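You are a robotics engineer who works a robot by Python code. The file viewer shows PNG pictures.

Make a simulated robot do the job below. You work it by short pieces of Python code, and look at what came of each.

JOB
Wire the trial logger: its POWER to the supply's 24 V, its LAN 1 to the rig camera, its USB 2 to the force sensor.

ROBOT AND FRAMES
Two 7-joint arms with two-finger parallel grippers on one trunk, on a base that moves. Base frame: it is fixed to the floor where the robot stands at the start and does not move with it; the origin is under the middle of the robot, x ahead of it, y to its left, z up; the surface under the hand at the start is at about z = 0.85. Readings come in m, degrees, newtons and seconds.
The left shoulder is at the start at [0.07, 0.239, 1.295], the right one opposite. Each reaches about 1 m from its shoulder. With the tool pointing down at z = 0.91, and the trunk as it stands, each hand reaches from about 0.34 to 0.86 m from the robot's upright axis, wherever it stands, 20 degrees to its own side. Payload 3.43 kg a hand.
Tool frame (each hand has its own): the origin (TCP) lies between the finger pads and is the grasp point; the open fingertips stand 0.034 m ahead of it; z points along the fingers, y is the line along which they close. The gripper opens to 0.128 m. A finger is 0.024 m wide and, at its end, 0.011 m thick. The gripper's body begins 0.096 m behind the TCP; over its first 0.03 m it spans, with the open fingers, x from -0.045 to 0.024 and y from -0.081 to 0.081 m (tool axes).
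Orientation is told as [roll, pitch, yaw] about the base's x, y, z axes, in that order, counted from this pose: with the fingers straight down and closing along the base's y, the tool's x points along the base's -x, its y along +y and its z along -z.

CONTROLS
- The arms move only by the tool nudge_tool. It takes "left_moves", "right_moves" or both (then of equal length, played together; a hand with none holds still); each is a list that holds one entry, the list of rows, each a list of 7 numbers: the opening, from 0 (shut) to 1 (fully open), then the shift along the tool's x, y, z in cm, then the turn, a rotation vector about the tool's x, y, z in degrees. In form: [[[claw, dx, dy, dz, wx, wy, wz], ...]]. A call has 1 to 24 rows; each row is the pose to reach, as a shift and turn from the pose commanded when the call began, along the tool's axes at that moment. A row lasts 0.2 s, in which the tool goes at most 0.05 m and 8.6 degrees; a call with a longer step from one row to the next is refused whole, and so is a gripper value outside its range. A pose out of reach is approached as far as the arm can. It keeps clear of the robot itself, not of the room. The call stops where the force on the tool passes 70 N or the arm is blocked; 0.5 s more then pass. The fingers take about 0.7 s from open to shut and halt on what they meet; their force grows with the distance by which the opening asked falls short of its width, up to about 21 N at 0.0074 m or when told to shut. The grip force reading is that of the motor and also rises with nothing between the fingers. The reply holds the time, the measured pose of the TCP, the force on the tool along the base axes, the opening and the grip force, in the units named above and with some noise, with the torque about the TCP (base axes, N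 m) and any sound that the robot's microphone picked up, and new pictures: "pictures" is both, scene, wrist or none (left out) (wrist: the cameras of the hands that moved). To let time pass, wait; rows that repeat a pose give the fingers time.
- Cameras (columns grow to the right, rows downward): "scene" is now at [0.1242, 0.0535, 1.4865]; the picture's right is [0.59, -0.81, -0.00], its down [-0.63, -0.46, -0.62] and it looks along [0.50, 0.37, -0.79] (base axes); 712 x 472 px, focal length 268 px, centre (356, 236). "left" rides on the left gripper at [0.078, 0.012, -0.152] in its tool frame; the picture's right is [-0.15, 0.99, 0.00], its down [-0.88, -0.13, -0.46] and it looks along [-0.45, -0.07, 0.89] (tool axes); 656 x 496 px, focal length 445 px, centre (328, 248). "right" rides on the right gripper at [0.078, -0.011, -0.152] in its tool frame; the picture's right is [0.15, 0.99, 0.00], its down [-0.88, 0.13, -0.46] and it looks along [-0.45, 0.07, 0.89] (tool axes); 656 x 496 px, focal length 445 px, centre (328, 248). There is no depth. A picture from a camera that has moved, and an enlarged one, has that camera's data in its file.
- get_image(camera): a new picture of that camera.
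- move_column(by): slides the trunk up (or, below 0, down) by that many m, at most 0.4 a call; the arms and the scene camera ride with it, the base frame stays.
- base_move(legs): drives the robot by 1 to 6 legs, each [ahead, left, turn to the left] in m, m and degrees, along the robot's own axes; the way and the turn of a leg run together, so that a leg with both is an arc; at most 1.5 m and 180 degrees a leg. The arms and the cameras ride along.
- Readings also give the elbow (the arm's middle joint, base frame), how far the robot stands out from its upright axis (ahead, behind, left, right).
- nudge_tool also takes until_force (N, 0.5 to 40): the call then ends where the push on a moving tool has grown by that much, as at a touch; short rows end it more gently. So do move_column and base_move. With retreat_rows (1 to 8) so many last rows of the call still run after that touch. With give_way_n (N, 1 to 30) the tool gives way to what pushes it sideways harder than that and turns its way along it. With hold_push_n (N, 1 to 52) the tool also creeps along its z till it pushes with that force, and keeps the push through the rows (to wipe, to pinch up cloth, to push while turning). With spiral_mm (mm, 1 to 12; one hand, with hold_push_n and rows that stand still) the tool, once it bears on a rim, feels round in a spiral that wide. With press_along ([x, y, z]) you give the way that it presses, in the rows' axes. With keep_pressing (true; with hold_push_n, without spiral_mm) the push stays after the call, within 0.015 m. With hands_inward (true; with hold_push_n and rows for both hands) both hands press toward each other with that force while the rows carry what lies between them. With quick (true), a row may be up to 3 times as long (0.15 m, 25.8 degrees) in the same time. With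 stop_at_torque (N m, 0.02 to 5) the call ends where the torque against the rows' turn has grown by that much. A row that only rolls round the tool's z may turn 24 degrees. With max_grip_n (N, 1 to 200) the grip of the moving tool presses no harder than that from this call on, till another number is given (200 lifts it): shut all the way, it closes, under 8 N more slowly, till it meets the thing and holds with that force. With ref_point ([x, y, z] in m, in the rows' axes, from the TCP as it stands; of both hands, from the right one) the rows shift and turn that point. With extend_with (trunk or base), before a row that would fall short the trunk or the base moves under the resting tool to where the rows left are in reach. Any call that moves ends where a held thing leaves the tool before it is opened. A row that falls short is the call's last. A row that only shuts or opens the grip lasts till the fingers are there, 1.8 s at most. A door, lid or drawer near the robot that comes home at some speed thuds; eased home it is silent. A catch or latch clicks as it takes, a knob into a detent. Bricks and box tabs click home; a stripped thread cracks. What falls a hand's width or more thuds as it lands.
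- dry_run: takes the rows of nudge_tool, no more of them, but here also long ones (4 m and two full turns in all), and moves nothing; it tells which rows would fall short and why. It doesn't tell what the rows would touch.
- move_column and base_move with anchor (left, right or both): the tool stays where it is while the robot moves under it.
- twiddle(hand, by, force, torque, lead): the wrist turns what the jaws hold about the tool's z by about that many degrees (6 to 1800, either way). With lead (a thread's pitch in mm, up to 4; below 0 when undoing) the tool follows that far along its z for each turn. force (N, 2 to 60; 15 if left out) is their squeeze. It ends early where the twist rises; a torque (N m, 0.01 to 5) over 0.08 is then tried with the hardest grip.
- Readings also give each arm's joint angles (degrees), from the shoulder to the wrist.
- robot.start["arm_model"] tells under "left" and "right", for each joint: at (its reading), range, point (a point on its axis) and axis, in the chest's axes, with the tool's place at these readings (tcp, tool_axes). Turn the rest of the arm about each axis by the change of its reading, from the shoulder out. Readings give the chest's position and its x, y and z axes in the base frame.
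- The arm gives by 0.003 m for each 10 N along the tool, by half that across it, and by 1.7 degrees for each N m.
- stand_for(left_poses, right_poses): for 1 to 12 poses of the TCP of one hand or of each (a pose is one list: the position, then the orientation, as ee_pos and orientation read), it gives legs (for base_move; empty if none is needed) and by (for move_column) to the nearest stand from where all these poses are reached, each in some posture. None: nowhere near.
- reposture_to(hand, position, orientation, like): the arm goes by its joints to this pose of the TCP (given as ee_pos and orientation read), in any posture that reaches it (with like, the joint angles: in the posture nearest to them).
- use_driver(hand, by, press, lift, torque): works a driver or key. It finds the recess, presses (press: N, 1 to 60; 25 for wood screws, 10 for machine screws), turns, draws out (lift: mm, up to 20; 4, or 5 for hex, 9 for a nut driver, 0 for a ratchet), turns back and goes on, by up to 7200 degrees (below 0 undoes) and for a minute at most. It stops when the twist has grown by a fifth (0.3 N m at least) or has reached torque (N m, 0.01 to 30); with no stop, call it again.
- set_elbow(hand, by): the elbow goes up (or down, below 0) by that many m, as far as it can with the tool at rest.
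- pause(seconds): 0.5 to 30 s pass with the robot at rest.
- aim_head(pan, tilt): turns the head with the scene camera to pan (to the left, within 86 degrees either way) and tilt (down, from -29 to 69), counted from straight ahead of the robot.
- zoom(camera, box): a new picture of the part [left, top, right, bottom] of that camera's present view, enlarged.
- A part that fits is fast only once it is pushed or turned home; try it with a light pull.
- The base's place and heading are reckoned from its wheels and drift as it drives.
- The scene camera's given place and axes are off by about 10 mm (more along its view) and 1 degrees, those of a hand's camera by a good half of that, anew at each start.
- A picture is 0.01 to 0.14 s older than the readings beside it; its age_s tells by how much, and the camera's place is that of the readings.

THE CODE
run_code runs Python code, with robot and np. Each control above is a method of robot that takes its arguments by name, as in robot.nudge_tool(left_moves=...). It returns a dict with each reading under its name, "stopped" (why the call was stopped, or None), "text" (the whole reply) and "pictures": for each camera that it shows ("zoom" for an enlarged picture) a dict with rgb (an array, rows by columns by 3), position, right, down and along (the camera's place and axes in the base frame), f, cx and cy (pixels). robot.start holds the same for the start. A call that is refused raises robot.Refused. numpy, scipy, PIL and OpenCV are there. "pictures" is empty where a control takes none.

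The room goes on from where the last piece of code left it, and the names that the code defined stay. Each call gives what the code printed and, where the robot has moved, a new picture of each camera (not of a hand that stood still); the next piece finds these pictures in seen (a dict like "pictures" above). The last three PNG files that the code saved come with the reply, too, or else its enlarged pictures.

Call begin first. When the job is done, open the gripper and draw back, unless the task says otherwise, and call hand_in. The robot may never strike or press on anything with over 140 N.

Request:
begin()

```text
The code runs in /workdir/runs/start0.
t: 0.0
left_ee_pos: [0.4913, 0.5494, 1.19]
left_orientation: [0.0, 0.0, -0.1]
left_force: [-0.7, 0.3, 1.4]
left_ft_torque: [0.04, 0.01, 0.01]
left_grip_width: 0.1278
left_gripper_force: 0.1
left_joint angles: [-19.2, 113.1, 19.4, 102.7, 110.8, -84.0, 19.4]
left_elbow: [0.1559, 0.6296, 1.4554]
right_ee_pos: [0.6672, 0.0607, 1.1817]
right_orientation: [0.0, 0.0, -0.1]
right_force: [-0.3, 0.9, -0.3]
right_ft_torque: [0.02, -0.05, 0.01]
right_grip_width: 0.1281
right_gripper_force: 0.0
right_joint angles: [101.6, 3.2, -89.3, 67.5, -79.9, 95.4, -115.2]
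right_elbow: [0.4908, -0.2354, 1.3828]
trunk travel left (down, up): [-0.775, 0.165]
robot x, y, heading: [0.0015, 0.0033, 0.1]
stands out: [0.719, 0.299, 0.713, 0.306]
chest position: [0.0039, 0.0033, 1.2935]
chest axes: [[1.0, 0.0, -0.0039], [0.0, 1.0, -0.0022], [0.0039, 0.0022, 1.0]]
head pan, tilt: [36.2, 51.6]
at 0 s; pictures: scene, right, left
```

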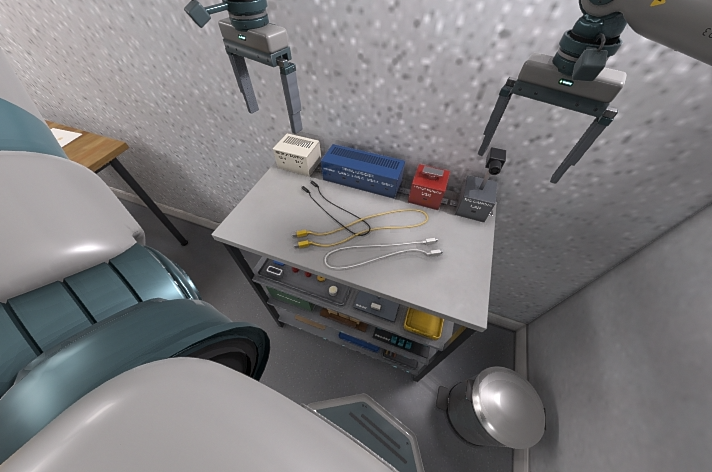

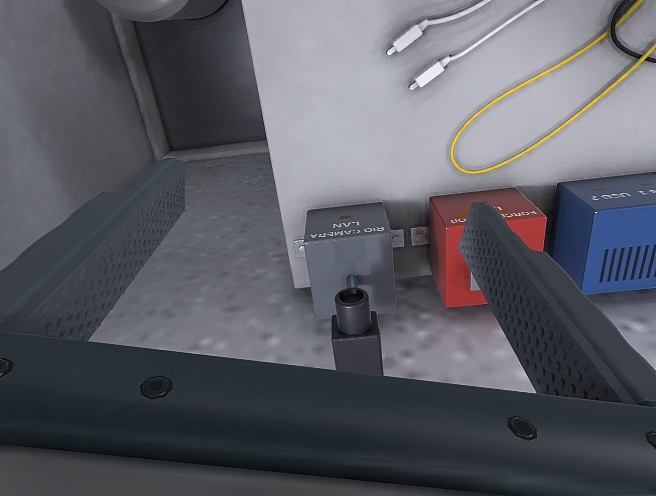

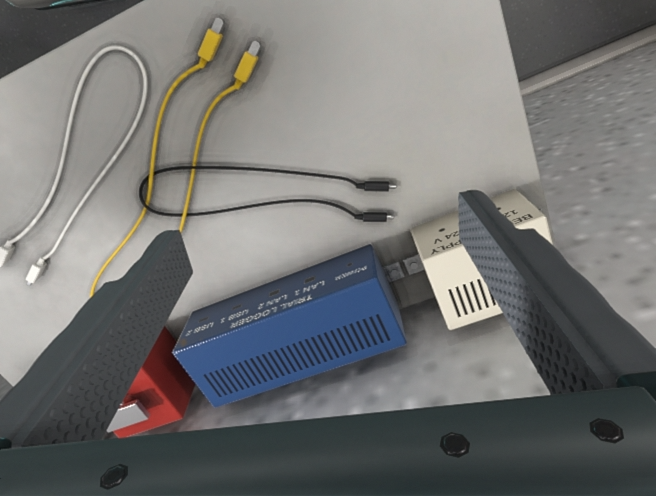

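```python
import json
s=robot.start
for k,v in s.items():
    if k not in('pictures','text'): print(k,v)
for c,p in s['pictures'].items():
    print(c,{k:v for k,v in p.items() if k!='rgb'})
r=robot.zoom(camera='scene',box=[260,120,400,213])
r=robot.zoom(camera='scene',box=[380,140,520,233])
r=robot.zoom(camera='scene',box=[270,170,460,296])
print(r['text'])
```

```text
stopped None
t 0.0
left_ee_pos [0.4913, 0.5494, 1.19]
left_orientation [0.0, 0.0, -0.1]
left_force [-0.7, 0.3, 1.4]
left_ft_torque [0.04, 0.01, 0.01]
left_grip_width 0.1278
left_gripper_force 0.1
left_joint angles [-19.2, 113.1, 19.4, 102.7, 110.8, -84.0, 19.4]
left_elbow [0.1559, 0.6296, 1.4554]
right_ee_pos [0.6672, 0.0607, 1.1817]
right_orientation [0.0, 0.0, -0.1]
right_force [-0.3, 0.9, -0.3]
right_ft_torque [0.02, -0.05, 0.01]
right_grip_width 0.1281
right_gripper_force 0.0
right_joint angles [101.6, 3.2, -89.3, 67.5, -79.9, 95.4, -115.2]
right_elbow [0.4908, -0.2354, 1.3828]
trunk travel left (down, up) [-0.775, 0.165]
robot x, y, heading [0.0015, 0.0033, 0.1]
stands out [0.719, 0.299, 0.713, 0.306]
chest position [0.0039, 0.0033, 1.2935]
chest axes [[1.0, 0.0, -0.0039], [0.0, 1.0, -0.0022], [0.0039, 0.0022, 1.0]]
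head pan, tilt [36.2, 51.6]
arm_model {'left': {'at': [-19.18, 113.06, 19.4, 102.74, 110.83, -83.97, 19.43], 'range': [[-66.0, 170.0], [-23.0, 147.0], [-147.0, 147.0], [2.0, 144.0], [-164.0, 164.0], [-115.0, 115.0], [-172.0, 172.0]], 'point': [[0.065, 0.1604, 0.001], [0.0649, 0.2365, 0.0011], [0.0813, 0.3547, 0.049], [0.1518, 0.6261, 0.1601], [0.2641, 0.6189, 0.1612], [0.479, 0.5435, 0.1384], [0.4794, 0.5437, 0.0834]], 'axis': [[0.0, -1.0, -0.0022], [0.9457, 0.0007, -0.3249], [-0.1273, -0.9193, -0.3725], [0.0322, 0.3715, -0.9279], [-0.9389, 0.3296, 0.0994], [-0.3318, -0.9433, -0.0059], [-0.0074, -0.0037, 1.0]], 'slides': [False, False, False, False, False, False, False], 'tcp': [0.4808, 0.5444, -0.0976], 'tool_axes': [[-1.0, -0.0008, -0.0074], [-0.0008, 1.0, 0.0037], [0.0074, 0.0037, -1.0]]}, 'right': {'at': [101.57, 3.23, -89.32, 67.48, -79.92, 95.43, -115.16], 'range': [[-66.0, 170.0], [-23.0, 147.0], [-147.0, 147.0], [2.0, 144.0], [-164.0, 164.0], [-115.0, 115.0], [-172.0, 172.0]], 'point': [[0.065, -0.1662, 0.0002], [0.065, -0.2423, 0.0001], [0.1906, -0.2496, 0.0263], [0.4854, -0.234, 0.0883], [0.5597, -0.1512, 0.105], [0.6565, 0.0549, 0.1282], [0.6569, 0.0551, 0.0732]], 'axis': [[0.0, -1.0, -0.0022], [0.2044, 0.0022, -0.9789], [0.9773, -0.0567, 0.2039], [-0.205, -0.014, 0.9787], [0.4229, 0.9005, 0.1014], [-0.9049, 0.4255, -0.0047], [0.0072, 0.0042, -1.0]], 'slides': [False, False, False, False, False, False, False], 'tcp': [0.6582, 0.0559, -0.1077], 'tool_axes': [[-1.0, 0.0005, -0.0072], [0.0004, 1.0, 0.0042], [0.0072, 0.0042, -1.0]]}}
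scene {'position': array([0.1242, 0.0535, 1.4865]), 'right': array([ 5.912e-01, -8.065e-01, -5.000e-04]), 'down': array([-0.6345, -0.4647, -0.6176]), 'along': array([ 0.4979,  0.3654, -0.7865]), 'f': 267.5, 'cx': 356.0, 'cy': 236.0, 'age_s': 0.013}
right {'position': array([0.5897, 0.0505, 1.3325]), 'right': array([-1.462e-01,  9.892e-01, -9.000e-04]), 'down': array([0.8816, 0.1307, 0.4536]), 'along': array([ 0.4489,  0.0656, -0.8912]), 'f': 445.1, 'cx': 328.0, 'cy': 248.0, 'age_s': 0.029}
left {'position': array([0.4124, 0.5619, 1.3425]), 'right': array([ 0.1437,  0.9896, -0.0015]), 'down': array([ 0.8808, -0.1271,  0.4559]), 'along': array([ 0.451 , -0.0668, -0.89  ]), 'f': 445.1, 'cx': 328.0, 'cy': 248.0, 'age_s': 0.015}
3.75 times; it has an f, cx and cy of its own
at 0 s; pictures: 002_zoom.png, 003_zoom.png, 004_zoom.png
```

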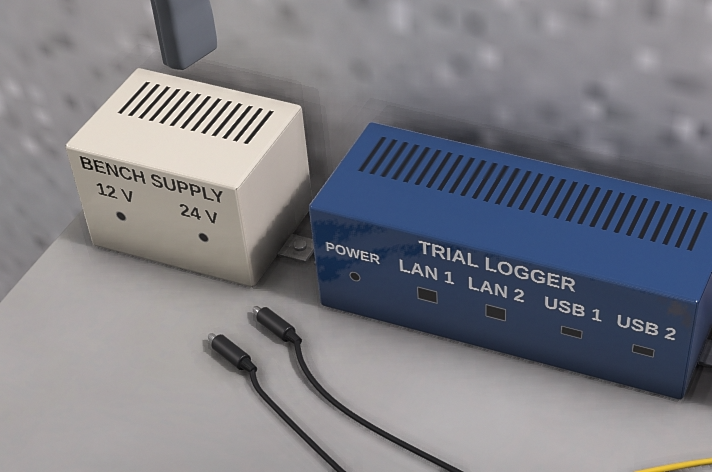

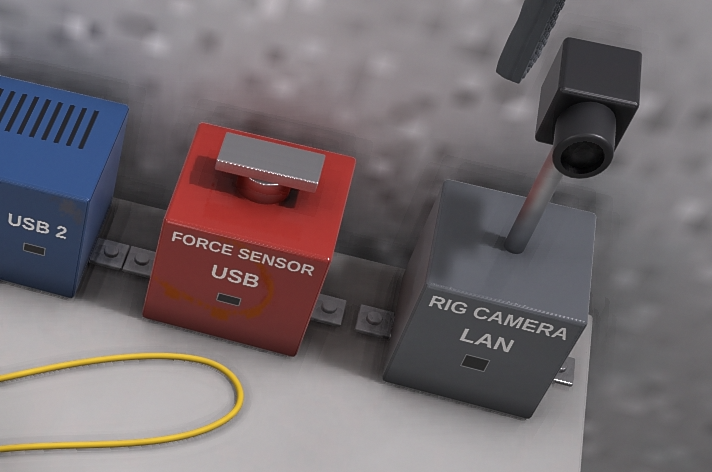

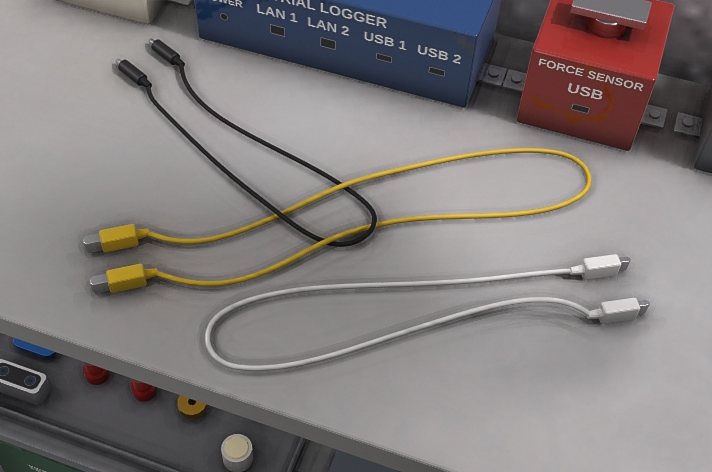

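```python
from PIL import Image, ImageDraw
import cv2
from scipy.spatial.transform import Rotation as Rot
np.set_printoptions(precision=4,suppress=True,linewidth=150)
def ray(p,u,v):
    d=np.array(p['along'])+np.array(p['right'])*(u-p['cx'])/p['f']+np.array(p['down'])*(v-p['cy'])/p['f']
    return np.array(p['position']),d/np.linalg.norm(d)
def onz(p,u,v,z=0.85):
    o,d=ray(p,u,v); return o+d*(z-o[2])/d[2]
def proj(p,X):
    d=np.array(X)-p['position']; z=d@p['along']
    return np.array([p['cx']+p['f']*(d@p['right'])/z,p['cy']+p['f']*(d@p['down'])/z])
def tri(obs):
    A=np.zeros((3,3));b=np.zeros(3)
    for p,u,v in obs:
        o,d=ray(p,u,v);M=np.eye(3)-np.outer(d,d);A+=M;b+=M@o
    X=np.linalg.solve(A,b)
    return X,[np.round(proj(p,X)-[u,v],1) for p,u,v in obs]
S0=robot.start['pictures']
for n,(u,v) in dict(fl=(212,235),fr=(486,329),br=(495,213),bl=(274,165)).items(): print(n,onz(S0['scene'],u,v))
print('L cam')
for n,(u,v) in dict(y1=(211,43),y2=(247,65),k1=(376,186),k2=(376,217),w1=(5,254),w2=(36,271),corner=(500,5),edge=(540,180),e2=(0,77),e3=(160,0)).items(): print(n,onz(S0['left'],u,v,0.855))
print('R cam')
for n,(u,v) in dict(w1=(408,38),w2=(430,73),corner=(294,287),edge=(242,0)).items(): print(n,onz(S0['right'],u,v,0.855))
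print(tri([(S0['left'],36,271),(S0['right'],430,73)]))
print(tri([(S0['left'],36,271),(S0['right'],430,73),(S0['scene'],431,241)]))
z1=robot.zoom(camera='left',box=[110,130,240,228])
z2=robot.zoom(camera='left',box=[170,5,290,96])
z3=robot.zoom(camera='right',box=[370,10,480,100])
```

```text
fl [0.272  0.7041 0.85  ]
fr [ 0.4831 -0.0661  0.85  ]
br [0.87   0.0416 0.85  ]
bl [0.6203 0.8061 0.85  ]
L cam
y1 [0.4157 0.4429 0.855 ]
y2 [0.4408 0.4738 0.855 ]
k1 [0.5881 0.5914 0.855 ]
k2 [0.6266 0.5877 0.855 ]
w1 [0.6104 0.1275 0.855 ]
w2 [0.639  0.1549 0.855 ]
corner [0.4234 0.7266 0.855 ]
edge [0.6078 0.7771 0.855 ]
e2 [0.4155 0.2196 0.855 ]
e3 [0.3723 0.4044 0.855 ]
R cam
w1 [0.5926 0.129  0.855 ]
w2 [0.6204 0.158  0.855 ]
corner [0.8911 0.0513 0.855 ]
edge [ 0.5838 -0.0323  0.855 ]
(array([0.6274, 0.1594, 0.8626]), [array([-4.3, -5.4]), array([1.1, 8.5])])
(array([0.6287, 0.1578, 0.8642]), [array([-5.8, -3.8]), array([-0.4,  9.7]), array([-1.3,  0.4])])
at 0 s; pictures: 005_zoom.png, 006_zoom.png, 007_zoom.png
```

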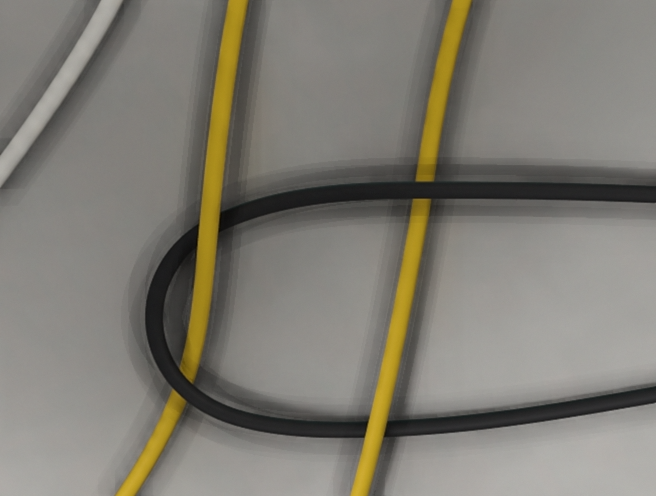

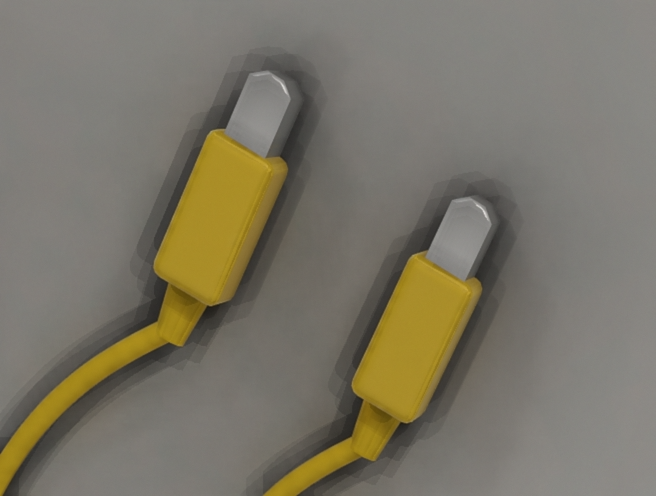

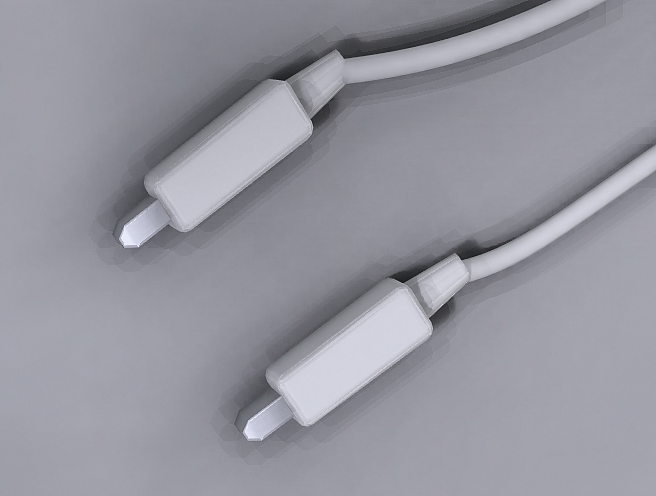

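```python
print('desk leg',onz(S0['scene'],185,243,0),'desk corner',onz(S0['scene'],128,147,0.75),'bin',onz(S0['scene'],440,400,0))
def save(p,name,scale=1):
    im=Image.fromarray(p['rgb'] if isinstance(p,dict) else p)
    if scale!=1: im=im.resize((int(im.width*scale),int(im.height*scale)),Image.LANCZOS)
    im.save(name)
r=robot.aim_head(pan=80,tilt=62); save(r['pictures']['scene'],'a.png')
r=robot.aim_head(pan=0,tilt=60); save(r['pictures']['scene'],'b.png')
print(r['text'])
```

```text
desk leg [0.3157 1.6631 0.    ] desk corner [0.3844 1.5852 0.75  ] bin [ 0.4999 -0.1669  0.    ]
t: 3.4
left_ee_pos: [0.4912, 0.5495, 1.1896]
left_orientation: [-0.1, 0.1, -0.1]
left_force: [0.3, 0.4, 0.0]
left_ft_torque: [0.0, -0.02, 0.0]
left_grip_width: 0.1278
left_gripper_force: 0.0
left_joint angles: [-19.2, 113.0, 19.4, 102.7, 110.9, -84.0, 19.4]
left_elbow: [0.1577, 0.6282, 1.4529]
right_ee_pos: [0.667, 0.0609, 1.1817]
right_orientation: [-0.1, 0.1, -0.1]
right_force: [0.9, 0.3, -0.9]
right_ft_torque: [-0.01, -0.02, -0.01]
right_grip_width: 0.1281
right_gripper_force: 0.0
right_joint angles: [101.6, 3.2, -89.3, 67.4, -79.9, 95.5, -115.2]
right_elbow: [0.4908, -0.2354, 1.3828]
trunk travel left (down, up): [-0.775, 0.165]
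robot x, y, heading: [0.0015, 0.0033, 0.1]
stands out: [0.719, 0.299, 0.713, 0.306]
chest position: [0.004, 0.0033, 1.2935]
chest axes: [[1.0, 0.0, -0.0039], [0.0, 1.0, -0.0022], [0.0039, 0.0022, 1.0]]
head pan, tilt: [-0.1, 60.0]
at 3 s; pictures: scene, a.png, b.png
```

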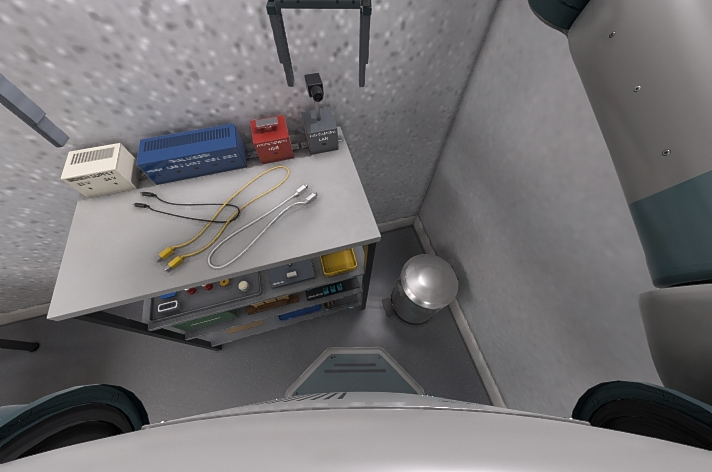

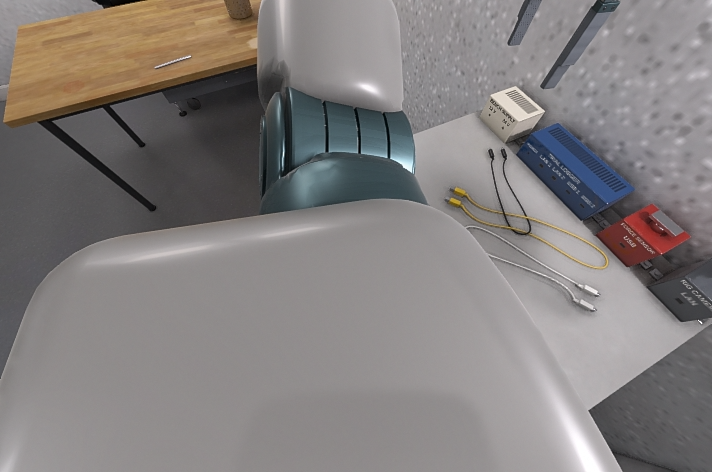

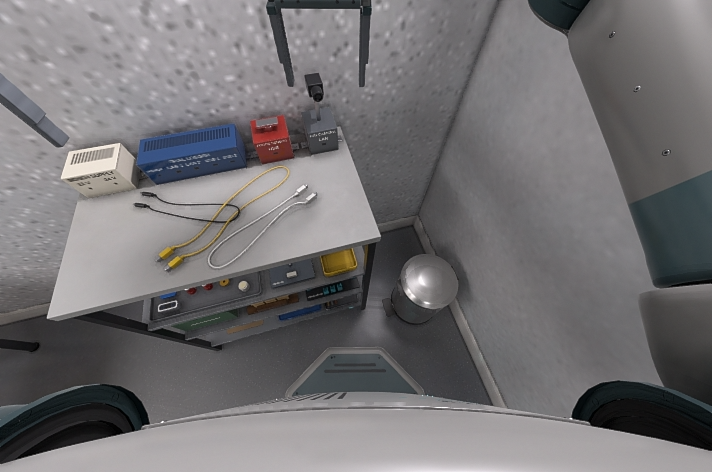

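```python
r=robot.base_move(legs=[[0,0,15.5],[0.02,0.19,0]])
print(r['text'])
```

```text
t: 6.5
left_ee_pos: [0.2993, 0.8482, 1.1893]
left_orientation: [-0.2, 0.2, 15.3]
left_force: [-0.2, 0.5, -0.7]
left_ft_torque: [-0.02, 0.0, 0.03]
left_grip_width: 0.1278
left_gripper_force: 0.0
left_joint angles: [-19.2, 113.0, 19.4, 102.6, 110.9, -84.0, 19.3]
left_elbow: [-0.0443, 0.8361, 1.4507]
right_ee_pos: [0.6, 0.4214, 1.1801]
right_orientation: [-0.2, 0.1, 15.2]
right_force: [0.3, 0.5, -0.6]
right_ft_torque: [-0.03, -0.05, -0.03]
right_grip_width: 0.1281
right_gripper_force: 0.1
right_joint angles: [101.6, 3.0, -89.4, 67.3, -79.9, 95.5, -115.2]
right_elbow: [0.503, 0.0939, 1.3765]
trunk travel left (down, up): [-0.775, 0.165]
robot x, y, heading: [-0.0263, 0.185, 15.1]
stands out: [0.72, 0.299, 0.715, 0.304]
chest position: [-0.0244, 0.1915, 1.2954]
chest axes: [[0.965, 0.2623, -0.0041], [-0.2623, 0.965, -0.0037], [0.003, 0.0047, 1.0]]
head pan, tilt: [-0.1, 60.0]
at 6 s; pictures: scene, right, left
```

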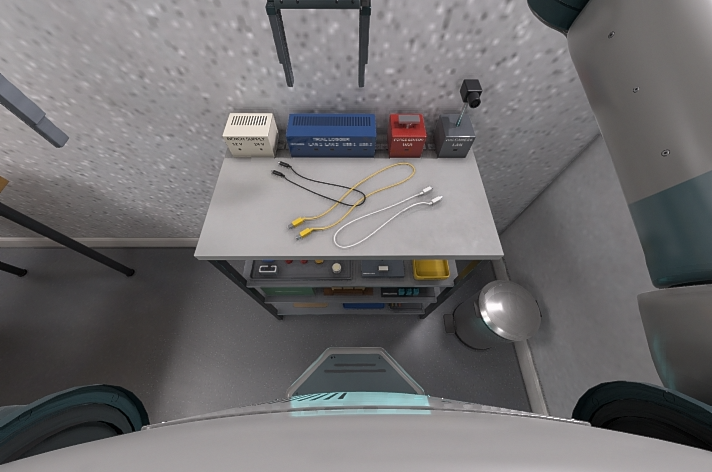

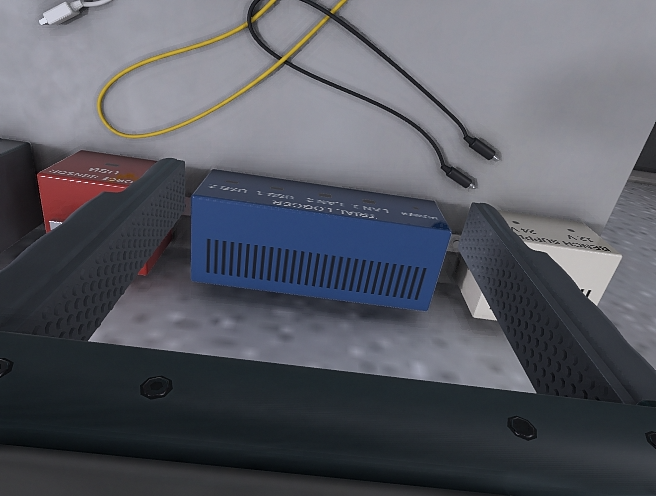

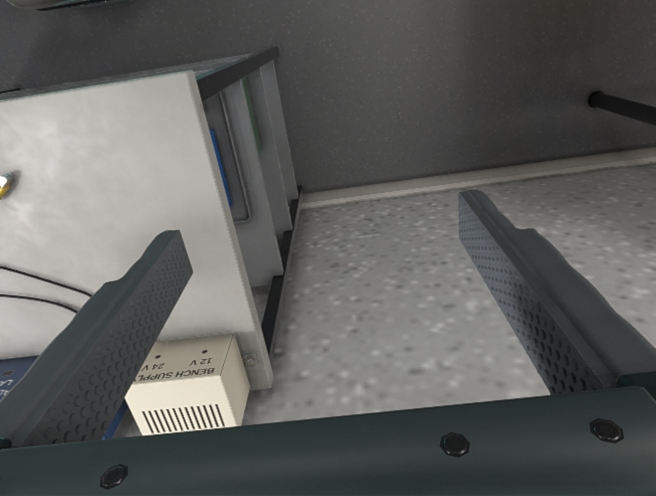

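```python
lib = r'''
import numpy as np, cv2, pickle
from PIL import Image, ImageDraw
from scipy.spatial.transform import Rotation as Rot
from scipy.optimize import least_squares
TH=15.2
RT=Rot.from_euler('z',TH,degrees=True).as_matrix()   # table frame -> base
R0=np.diag([-1.,1,-1])
def ori(roll=0,pitch=0,yaw=0): return Rot.from_euler('xyz',[roll,pitch,yaw],degrees=True).as_matrix()@R0
def eul(R): return Rot.from_matrix(R@R0.T).as_euler('xyz',degrees=True)
def rv(v): return Rot.from_rotvec(np.array(v,float),degrees=True).as_matrix()
if 'ST' not in globals(): ST={}; GR={'left':1.0,'right':1.0}; PIC={}; CAL={}; CMD={}
def upd(r):
    for k,v in r.items():
        if k not in('pictures',): ST[k]=v
    return r
def pose(h):
    return RT.T@np.array(ST[h+'_ee_pos']), RT.T@ori(*ST[h+'_orientation'])
def force(h): return RT.T@np.array(ST[h+'_force'])
def torque(h): return RT.T@np.array(ST[h+'_ft_torque'])
def rep(h=None):
    for hh in ([h] if h else ['left','right']):
        p,R=pose(hh)
        print(hh,'p',np.round(p,4),'e',np.round(eul(R),1),'F',np.round(force(hh),1),'T',np.round(torque(hh),2),'w',ST[hh+'_grip_width'],'gf',ST[hh+'_gripper_force'],'q',ST[hh+'_joint angles'],'stop',ST.get('stopped'))
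    for l in ST.get('text','').split('\n'):
        if not l.startswith(('left_','right_','trunk','robot x','stands','chest','head','t:','at ')): print('  >>',l)
def base_pose(p,R): return list(RT@np.array(p)), list(eul(RT@R))
def mkrows(p0,R0_,targets,g0,step=0.03,astep=6.5):
    rows=[];pa,Ra=p0,R0_
    for (p,R,g) in targets:
        p=np.array(p,float)
        w=Rot.from_matrix(Ra.T@R).as_rotvec()
        n=max(1,int(np.ceil(max(np.linalg.norm(p-pa)/step,np.degrees(np.linalg.norm(w))/astep)-1e-9)))
        for i in range(1,n+1):
            pi=pa+(p-pa)*i/n; Ri=Ra@Rot.from_rotvec(w*i/n).as_matrix()
            rows.append([float(g0 if g is None else g)]+list(R0_.T@(pi-p0)*100)+list(Rot.from_matrix(R0_.T@Ri).as_rotvec(degrees=True)))
        pa,Ra=p,R
        if g is not None: g0=g
    return [[float(x) for x in r] for r in rows]
def go(h,p=None,R=None,g=None,step=0.03,astep=6.5,hold=0,fix=False,**kw):
    """straight move to a pose in the table frame, from the measured pose"""
    if g is not None: GR[h]=g
    p0,Rc=pose(h)
    p=p0 if p is None else np.array(p,float); R=Rc if R is None else R
    for it in range(8):
        p0,Rc=pose(h)
        rows=mkrows(p0,Rc,[(p,R,None)],GR[h],step,astep)
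        last=len(rows)+hold<=24
        rows=rows+[rows[-1]]*hold if last else rows[:min(24,len(rows)-1)]
        r=upd(robot.nudge_tool(**{h+'_moves':[rows]},**kw))
        if last or r['stopped']: break
    if fix and not r['stopped']:
        return go(h,p,R,hold=1)
    return r
def rel(h,d=(0,0,0),w=(0,0,0),g=None,step=0.03,astep=6.5,hold=0,**kw):
    """shift d / turn w (table frame) from the commanded pose"""
    if g is not None: GR[h]=g
    p0,Rc=pose(h)
    rows=mkrows(p0,Rc,[(p0+np.array(d),rv(w)@Rc,None)],GR[h],step,astep)
    rows=rows+[rows[-1]]*hold
    if 'press_along' in kw: kw['press_along']=[float(x) for x in Rc.T@np.array(kw['press_along'],float)]
    if 'ref_point' in kw: kw['ref_point']=[float(x) for x in Rc.T@(np.array(kw['ref_point'],float)-p0)]
    return upd(robot.nudge_tool(**{h+'_moves':[rows]},**kw))
def dry(h,p,R):
    p0,Rc=pose(h)
    rows=mkrows(p0,Rc,[(p,R,None)],GR[h],0.08,20)
    return robot.dry_run(**{h+'_moves':[rows]})['text']
def repost(h,p,R,like=None):
    P,O=base_pose(p,R)
    kw={} if like is None else {'like':like}
    return upd(robot.reposture_to(hand=h,position=[float(x) for x in P],orientation=[float(x) for x in O],**kw))
def conv(p,cam):
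    q=dict(rgb=p['rgb'],f=p['f'],cx=p['cx'],cy=p['cy'],cam=cam)
    q['p0']=RT.T@np.array(p['position'])
    M=RT.T@np.array([p['right'],p['down'],p['along']]).T
    U,_,V=np.linalg.svd(M); q['R0']=U@V
    if cam!='scene' and cam+'_ee_pos' in ST: q['tool']=pose(cam)
    return q
def campose(q,cal=None):
    c=CAL.get(q['cam'],np.zeros(6)) if cal is None else cal
    return q['p0']+q['R0']@c[:3], q['R0']@Rot.from_rotvec(c[3:6]).as_matrix()
def ray(q,u,v):
    o,R=campose(q); d=R@np.array([(u-q['cx'])/q['f'],(v-q['cy'])/q['f'],1]); return o,d/np.linalg.norm(d)
def onp(q,u,v,ax,val):
    o,d=ray(q,u,v); return o+d*(val-o[ax])/d[ax]
def onz(q,u,v,z=0.85): return onp(q,u,v,2,z)
def proj(q,X,cal=None):
    o,R=campose(q,cal); d=(np.array(X,float)-o)@R
    return np.stack([q['cx']+q['f']*d[...,0]/d[...,2],q['cy']+q['f']*d[...,1]/d[...,2]],-1)
def tri(obs):
    A=np.zeros((3,3));b=np.zeros(3)
    for q,u,v in obs:
        q=PIC[q] if isinstance(q,str) else q
        o,d=ray(q,u,v);M=np.eye(3)-np.outer(d,d);A+=M;b+=M@o
    X=np.linalg.solve(A,b)
    return X,[np.round(proj(PIC[q] if isinstance(q,str) else q,X)-[u,v],1) for q,u,v in obs]
def snap(cam,name=None,show=False):
    r=robot.get_image(camera=cam); q=conv(list(r['pictures'].values())[0],cam)
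    if name: PIC[name]=q
    if show: Image.fromarray(q['rgb']).save((name or cam)+'.png')
    return q
def zoom(cam,box,name=None,show=True):
    r=robot.zoom(camera=cam,box=[int(round(x)) for x in box]); q=conv(r['pictures']['zoom'],cam)
    if name: PIC[name]=q
    if show: Image.fromarray(q['rgb']).save((name or 'z')+'.png')
    return q
def zoomat(cam,X,k=4,name=None,show=True):
    q=snap(cam); H,W=q['rgb'].shape[:2]
    u,v=proj(q,X) if len(X)==3 else X
    w,h=W/k/2,H/k/2
    u=np.clip(u,w,W-w); v=np.clip(v,h,H-h)
    return zoom(cam,[u-w,v-h,u+w,v+h],name,show)
'''
open('lib.py','w').write(lib); exec(lib)
upd(r); rep()
q=snap('scene','s1')
for n,(u,v) in dict(fl=(194,256),fr=(503,256),sup=(226,156),sup2=(274,156),lg=(287,157),lg2=(376,157),red=(391,157),red2=(423,157),cam=(437,157),cam2=(466,157),k1=(277,173),k2=(284,165),y1=(304,233),y2=(296,222),w1=(436,200),w2=(426,190)).items(): print(n,onz(q,u,v))
print(dry('right',[0.58,0.05,1.02],ori(0,-35,0)))
print(dry('left',[0.58,0.40,1.02],ori(0,-35,0)))
```

```text
left p [0.5112 0.7401 1.1893] e [-0.2  0.2  0.1] F [-0.1  0.5 -0.7] T [-0.02  0.01  0.03] w 0.1278 gf 0.0 q [-19.2, 113.0, 19.4, 102.6, 110.9, -84.0, 19.3] stop None
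right p [0.6895 0.2493 1.1801] e [-0.2  0.1 -0. ] F [ 0.4  0.4 -0.6] T [-0.04 -0.04 -0.03] w 0.1281 gf 0.1 q [101.6, 3.0, -89.4, 67.3, -79.9, 95.5, -115.2] stop None
fl [0.449  0.6067 0.85  ]
fr [ 0.4494 -0.1906  0.85  ]
sup [0.8069 0.6102 0.85  ]
sup2 [0.8073 0.455  0.85  ]
lg [0.8029 0.4123 0.85  ]
lg2 [0.8036 0.1244 0.85  ]
red [0.8038 0.0757 0.85  ]
red2 [ 0.8041 -0.0281  0.85  ]
cam [ 0.8042 -0.0736  0.85  ]
cam2 [ 0.8044 -0.1678  0.85  ]
k1 [0.7339 0.4346 0.85  ]
k2 [0.7677 0.4174 0.85  ]
y1 [0.5179 0.3303 0.85  ]
y2 [0.5533 0.3558 0.85  ]
w1 [ 0.63   -0.0442  0.85  ]
w2 [ 0.6673 -0.0199  0.85  ]
every row is in reach
every row is in reach
at 6 s; pictures: scene
```

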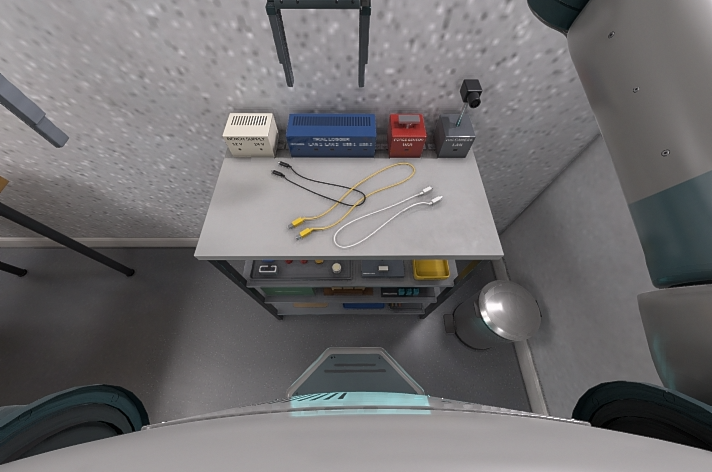

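```python
go('right',[0.62,0.15,1.16],ori(0,-10,0)); rep('right')
r=upd(robot.base_move(legs=[[0.05,0,0]])); print(r['robot x, y, heading'])
go('right',[0.66,0.02,1.00],ori(0,-25,0),hold=2); rep('right')
snap('right','r1',True)
go('left',[0.64,0.47,1.02],ori(0,-25,0),hold=2); rep('left')
snap('left','l1',True)
```

```text
right p [0.6176 0.1486 1.1621] e [  0.1 -10.   -0.1] F [0.1 0.2 0.5] T [-0.04  0.    0.01] w 0.1281 gf 0.1 q [102.3, 22.0, -90.5, 103.5, -88.0, 89.6, -98.4] stop None
  >> right joints allow a turn about the tool's z of: [270.0, -70.0]
[0.0206, 0.1972, 14.8]
right p [0.6633 0.018  0.9989] e [ -0.2 -25.3  -0.1] F [ 0.4 -0.3 -0.6] T [-0.05  0.02 -0.03] w 0.1281 gf 0.0 q [88.2, 40.5, -101.7, 122.8, -124.0, 78.1, -91.8] stop None
  >> right joints allow a turn about the tool's z of: [300.0, -100.0]
left p [0.6402 0.47   1.0234] e [ -0.1 -24.9   0.2] F [-0.2 -0.6 -0.2] T [-0.01 -0.03  0.  ] w 0.1278 gf 0.0 q [-57.2, 135.2, 34.6, 128.4, 57.9, -48.9, 93.4] stop None
  >> left joints allow a turn about the tool's z of: [280.0, -80.0]
at 16 s; pictures: scene, right, left, r1.png, l1.png
```

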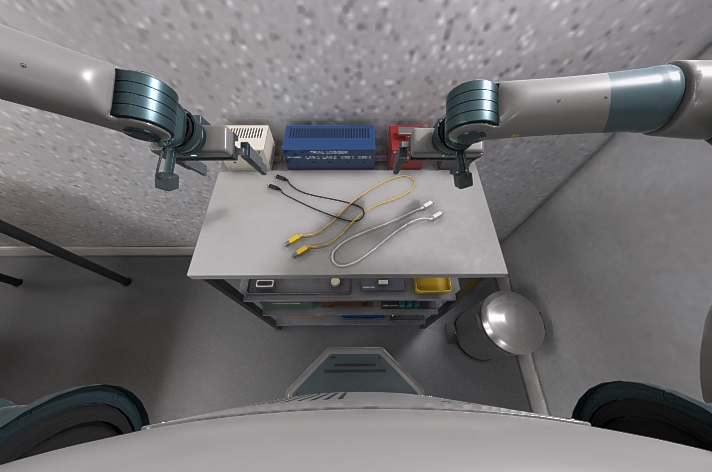

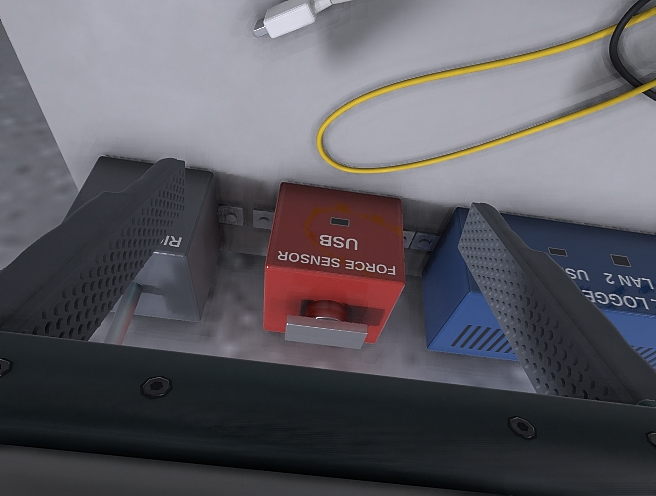

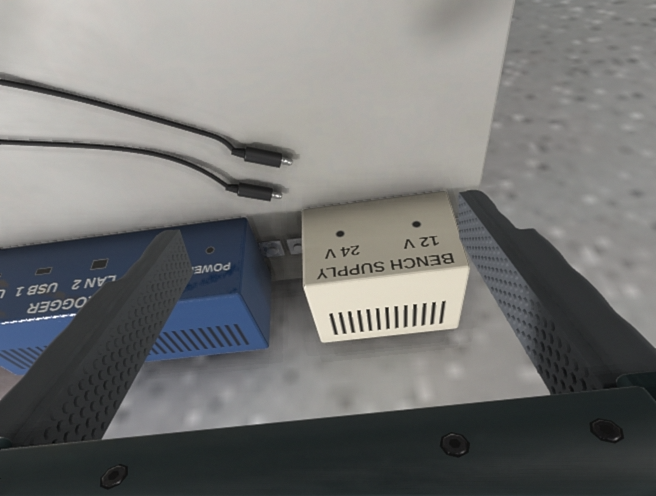

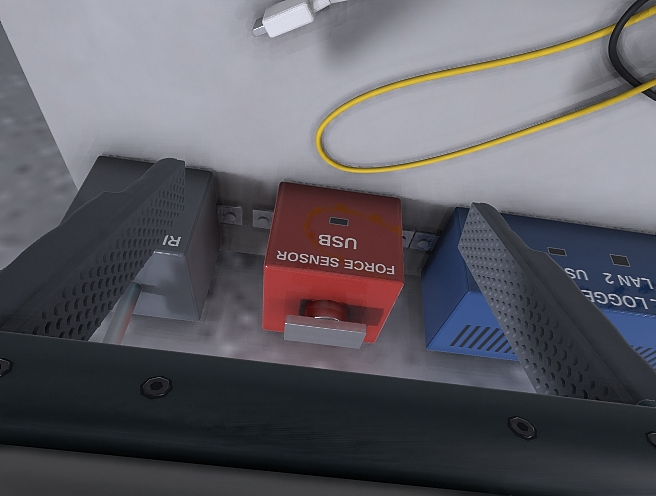

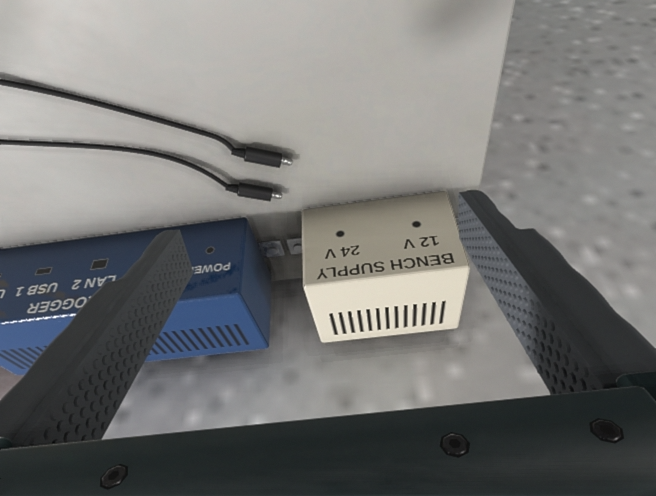

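```python
q=zoomat('right',[340,222],6,'zUSB')
go('right',[0.58,-0.02,0.95],ori(0,-25,0),hold=2); rep('right')
snap('right','r2')
zoomat('right',[0.65,-0.03,0.857],3,'zw')
zoomat('left',[262,172],6,'zk')
```

```text
right p [ 0.578  -0.0165  0.9525] e [ -0.1 -24.7  -0.1] F [0.3 0.  0.6] T [ 0.    0.   -0.02] w 0.1281 gf 0.1 q [82.2, 47.0, -106.6, 135.4, -135.3, 80.1, -84.0] stop None
  >> right joints allow a turn about the tool's z of: [300.0, -110.0]
at 19 s; pictures: scene, right, zUSB.png, zw.png, zk.png
```

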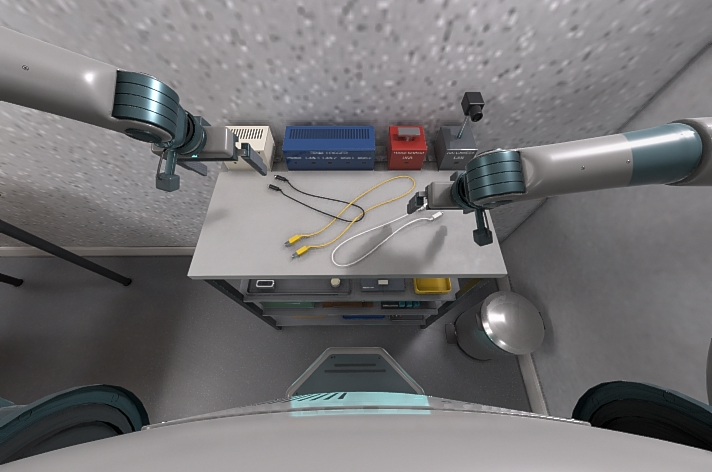

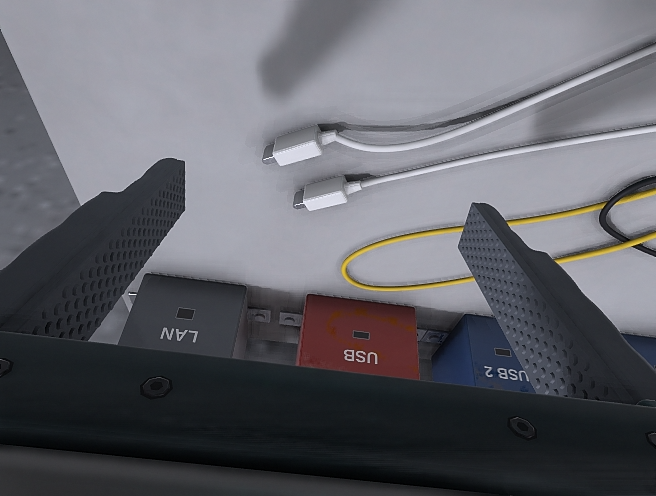

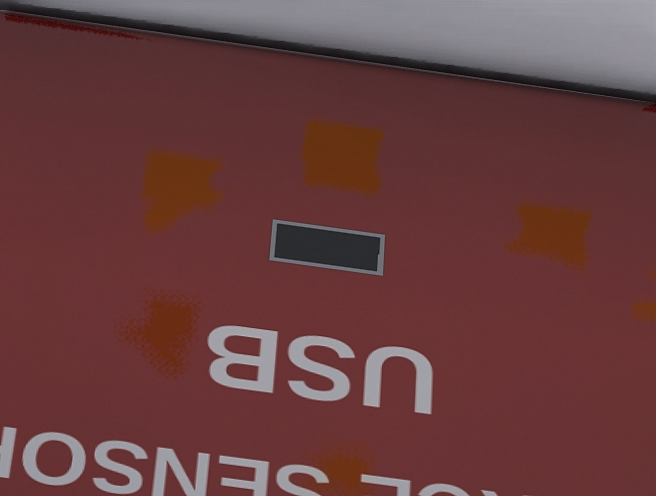

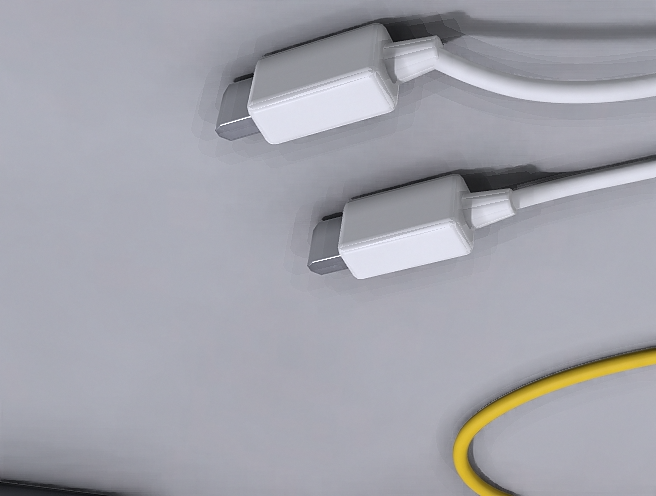

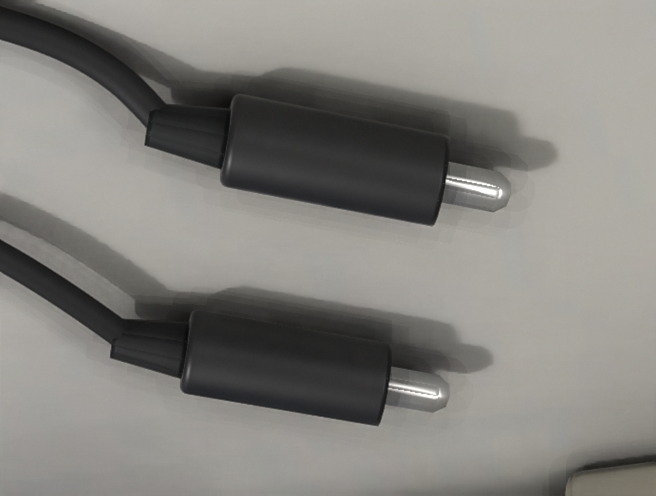

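```python
print(tri([('r1',339,222),('r2',361,335)]))
for n,(u,v) in dict(cam=(186,314),fs=(361,335),usb2=(503,352)).items(): print(n,onp(PIC['r2'],u,v,0,0.80))
for n,(u,v) in dict(usb1=(556,252),lan2=(619,260),fs=(339,222)).items(): print(n,onp(PIC['r1'],u,v,0,0.80))
for n,(u,v) in dict(v12=(416,224),v24=(340,233),pw=(210,250),lan2=(99,264),usb1=(44,270)).items(): print(n,onp(PIC['l1'],u,v,0,0.80))
print(tri([('r1',556,252),('l1',44,270)]),tri([('r1',619,260),('l1',99,264)]))
q=zoomat('scene',[470,130],5,'zcam')
```

```text
(array([0.7828, 0.0354, 0.8771]), [array([ 0.2, -0. ]), array([-0.2,  0. ])])
cam [ 0.8    -0.1172  0.8675]
fs [0.8    0.0387 0.8679]
usb2 [0.8    0.171  0.8682]
usb1 [0.8    0.2222 0.8625]
lan2 [0.8    0.2785 0.8619]
fs [0.8    0.0371 0.8619]
v12 [0.8    0.5328 0.8825]
v24 [0.8    0.4676 0.8814]
pw [0.8    0.352  0.8814]
lan2 [0.8    0.2493 0.8807]
usb1 [0.8    0.1965 0.8793]
(array([0.7848, 0.2072, 0.8841]), [array([-1.1,  7.8]), array([-1.2, -6.9])]) (array([0.784 , 0.2583, 0.8852]), [array([-1.3,  8.6]), array([-1.4, -7.9])])
at 19 s; pictures: zcam.png
```

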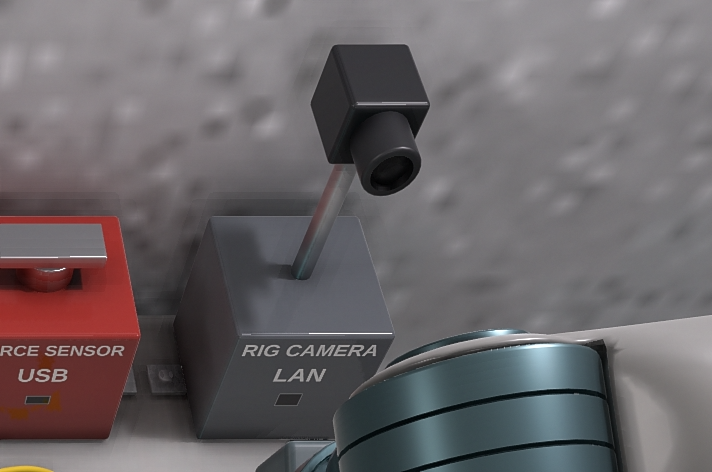

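```python
PORT=dict(cam=[0.785,-0.108,0.884],fs=[0.785,0.035,0.884],usb2=[0.785,0.158,0.884],usb1=[0.785,0.207,0.884],lan2=[0.785,0.258,0.884],lan1=[0.785,0.308,0.884],pw=[0.785,0.360,0.884],v24=[0.785,0.470,0.884],v12=[0.785,0.532,0.884])
PORT={k:np.array(v) for k,v in PORT.items()}
VIEWS=[]
def visible(h,q,X):
    u,v=proj(q,X)
    if not(15<u<641 and 15<v<330): return False
    # open fingers
    if h=='right': polys=[[(0,255),(100,180),(165,145),(198,150),(198,220),(100,350),(0,350)],[(447,240),(462,190),(500,192),(560,245),(656,340),(656,420),(520,400)]]
    else: polys=[[(0,400),(95,280),(160,218),(192,220),(206,275),(110,450),(0,460)],[(447,180),(490,180),(545,222),(656,340),(656,400),(535,400),(447,240)]]
    return all(cv2.pointPolygonTest(np.array(P,np.float32),(float(u),float(v)),False)<0 for P in polys)
def calview(h,P,e,t=(0.015,0,0.15)):
    R=ori(*e); p=np.array(P)-R@np.array(t)
    r=go(h,p,R,hold=2)
    if r['stopped']: rep(h); raise SystemExit
    upd(robot.pause(seconds=0.5))
    q=snap(h); V=dict(h=h,full=q,z={},q=ST[h+'_joint angles'])
    for n,X in PORT.items():
        if visible(h,q,X):
            u,v=proj(q,X); k=5; w,hh=328/k,248/k
            u=np.clip(u,w,656-w); v=np.clip(v,hh,496-hh)
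            V['z'][n]=zoom(h,[u-w,v-hh,u+w,v+hh],show=False)
    VIEWS.append(V); pp,RR=pose(h)
    print(len(VIEWS)-1,np.round(pp,3),np.round(eul(RR)),list(V['z']),ST[h+'_joint angles'])
go('left',[0.58,0.62,1.10],ori(0,-25,0))
calview('right',PORT['cam'],(0,-48,0),(0.015,0,0.17))
calview('right',PORT['fs'],(0,-45,0))
calview('right',PORT['fs'],(0,-45,-25),(0.03,0,0.16))
calview('right',PORT['fs'],(0,-45,30),(0.03,0,0.16))
calview('right',PORT['usb1'],(0,-45,30),(0.0,0,0.16))
calview('right',PORT['usb1'],(0,-15,45),(-0.03,0,0.17))
calview('right',PORT['usb1'],(0,-10,0),(-0.03,0,0.17))
calview('right',PORT['lan2'],(0,-15,-45),(-0.03,0,0.17))
calview('right',PORT['lan2'],(-15,-35,0),(0.03,0,0.15))
calview('right',PORT['lan1'],(15,-35,0),(0.03,0,0.15))
calview('right',PORT['lan1'],(0,-50,0),(0.0,0,0.14))
calview('right',PORT['usb1'],(0,-30,0),(0.0,0,0.28))
def sheet(ims,cols=4,w=328,h=248):
    rows=(len(ims)+cols-1)//cols; S=Image.new('RGB',(cols*w,rows*h))
    for i,a in enumerate(ims): S.paste(Image.fromarray(a).resize((w,h),Image.LANCZOS),((i%cols)*w,(i//cols)*h))
    return S
sheet([V['full']['rgb'] for V in VIEWS]).save('sheet.png')
```

```text
0 [ 0.669 -0.112  1.006] [  1. -48.   0.] ['cam', 'fs'] [83.1, 61.9, -106.4, 132.6, -158.3, 67.7, -90.4]
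1 [0.691 0.037 1.   ] [  0. -45.  -0.] ['cam', 'fs', 'usb2', 'usb1'] [82.4, 38.3, -103.4, 126.8, -151.6, 82.8, -81.7]
2 [0.702 0.073 1.02 ] [ -0. -45. -25.] ['cam', 'fs', 'usb2', 'usb1'] [85.9, 22.6, -101.8, 117.1, -138.4, 103.4, -60.4]
3 [ 0.705 -0.012  1.019] [  0. -45.  30.] ['fs', 'usb2', 'usb1', 'lan2', 'lan1', 'pw', 'v24'] [97.0, 53.3, -117.1, 123.0, -142.1, 41.2, -113.6]
4 [0.689 0.15  0.996] [  0. -45.  30.] ['usb2', 'usb1', 'lan2', 'lan1'] [89.3, 32.1, -110.3, 122.2, -149.1, 58.3, -97.6]
5 [0.731 0.158 1.039] [ -0. -15.  45.] ['usb2', 'usb1', 'lan2', 'lan1', 'pw'] [105.0, 20.4, -115.2, 95.8, -85.4, 55.5, -150.9]
6 [0.729 0.206 1.047] [  0. -10.   0.] ['fs', 'usb2', 'usb1', 'lan2', 'lan1'] [107.6, 8.1, -117.4, 88.1, -80.8, 64.0, -104.4]
7 [0.73  0.31  1.039] [ -0. -15. -45.] ['fs', 'usb2', 'usb1', 'lan2', 'lan1', 'pw'] [106.1, -12.6, -120.8, 67.0, -74.7, 73.5, -61.0]
8 [0.729 0.297 1.021] [-15. -35.  -0.] ['fs', 'usb2', 'usb1', 'lan2', 'lan1', 'pw'] [103.9, -11.4, -119.9, 84.5, -106.1, 78.3, -75.0]
9 [0.726 0.268 1.019] [ 15. -35.  -0.] ['usb2', 'usb1', 'lan2', 'lan1', 'pw', 'v24', 'v12'] [101.5, 9.9, -116.8, 104.8, -127.9, 54.4, -70.8]
10 [0.679 0.308 0.974] [ -0. -50.  -0.] ['usb2', 'usb1', 'lan2', 'lan1', 'pw', 'v24'] [96.1, -7.8, -122.2, 104.3, -138.6, 82.7, -51.7]
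11 [0.643 0.208 1.125] [ -0. -30.  -0.] ['fs', 'usb2', 'usb1', 'lan2', 'lan1', 'pw', 'v24'] [112.5, 12.5, -107.3, 117.5, -106.1, 76.9, -72.0]
at 51 s; pictures: scene, right, left, sheet.png
```

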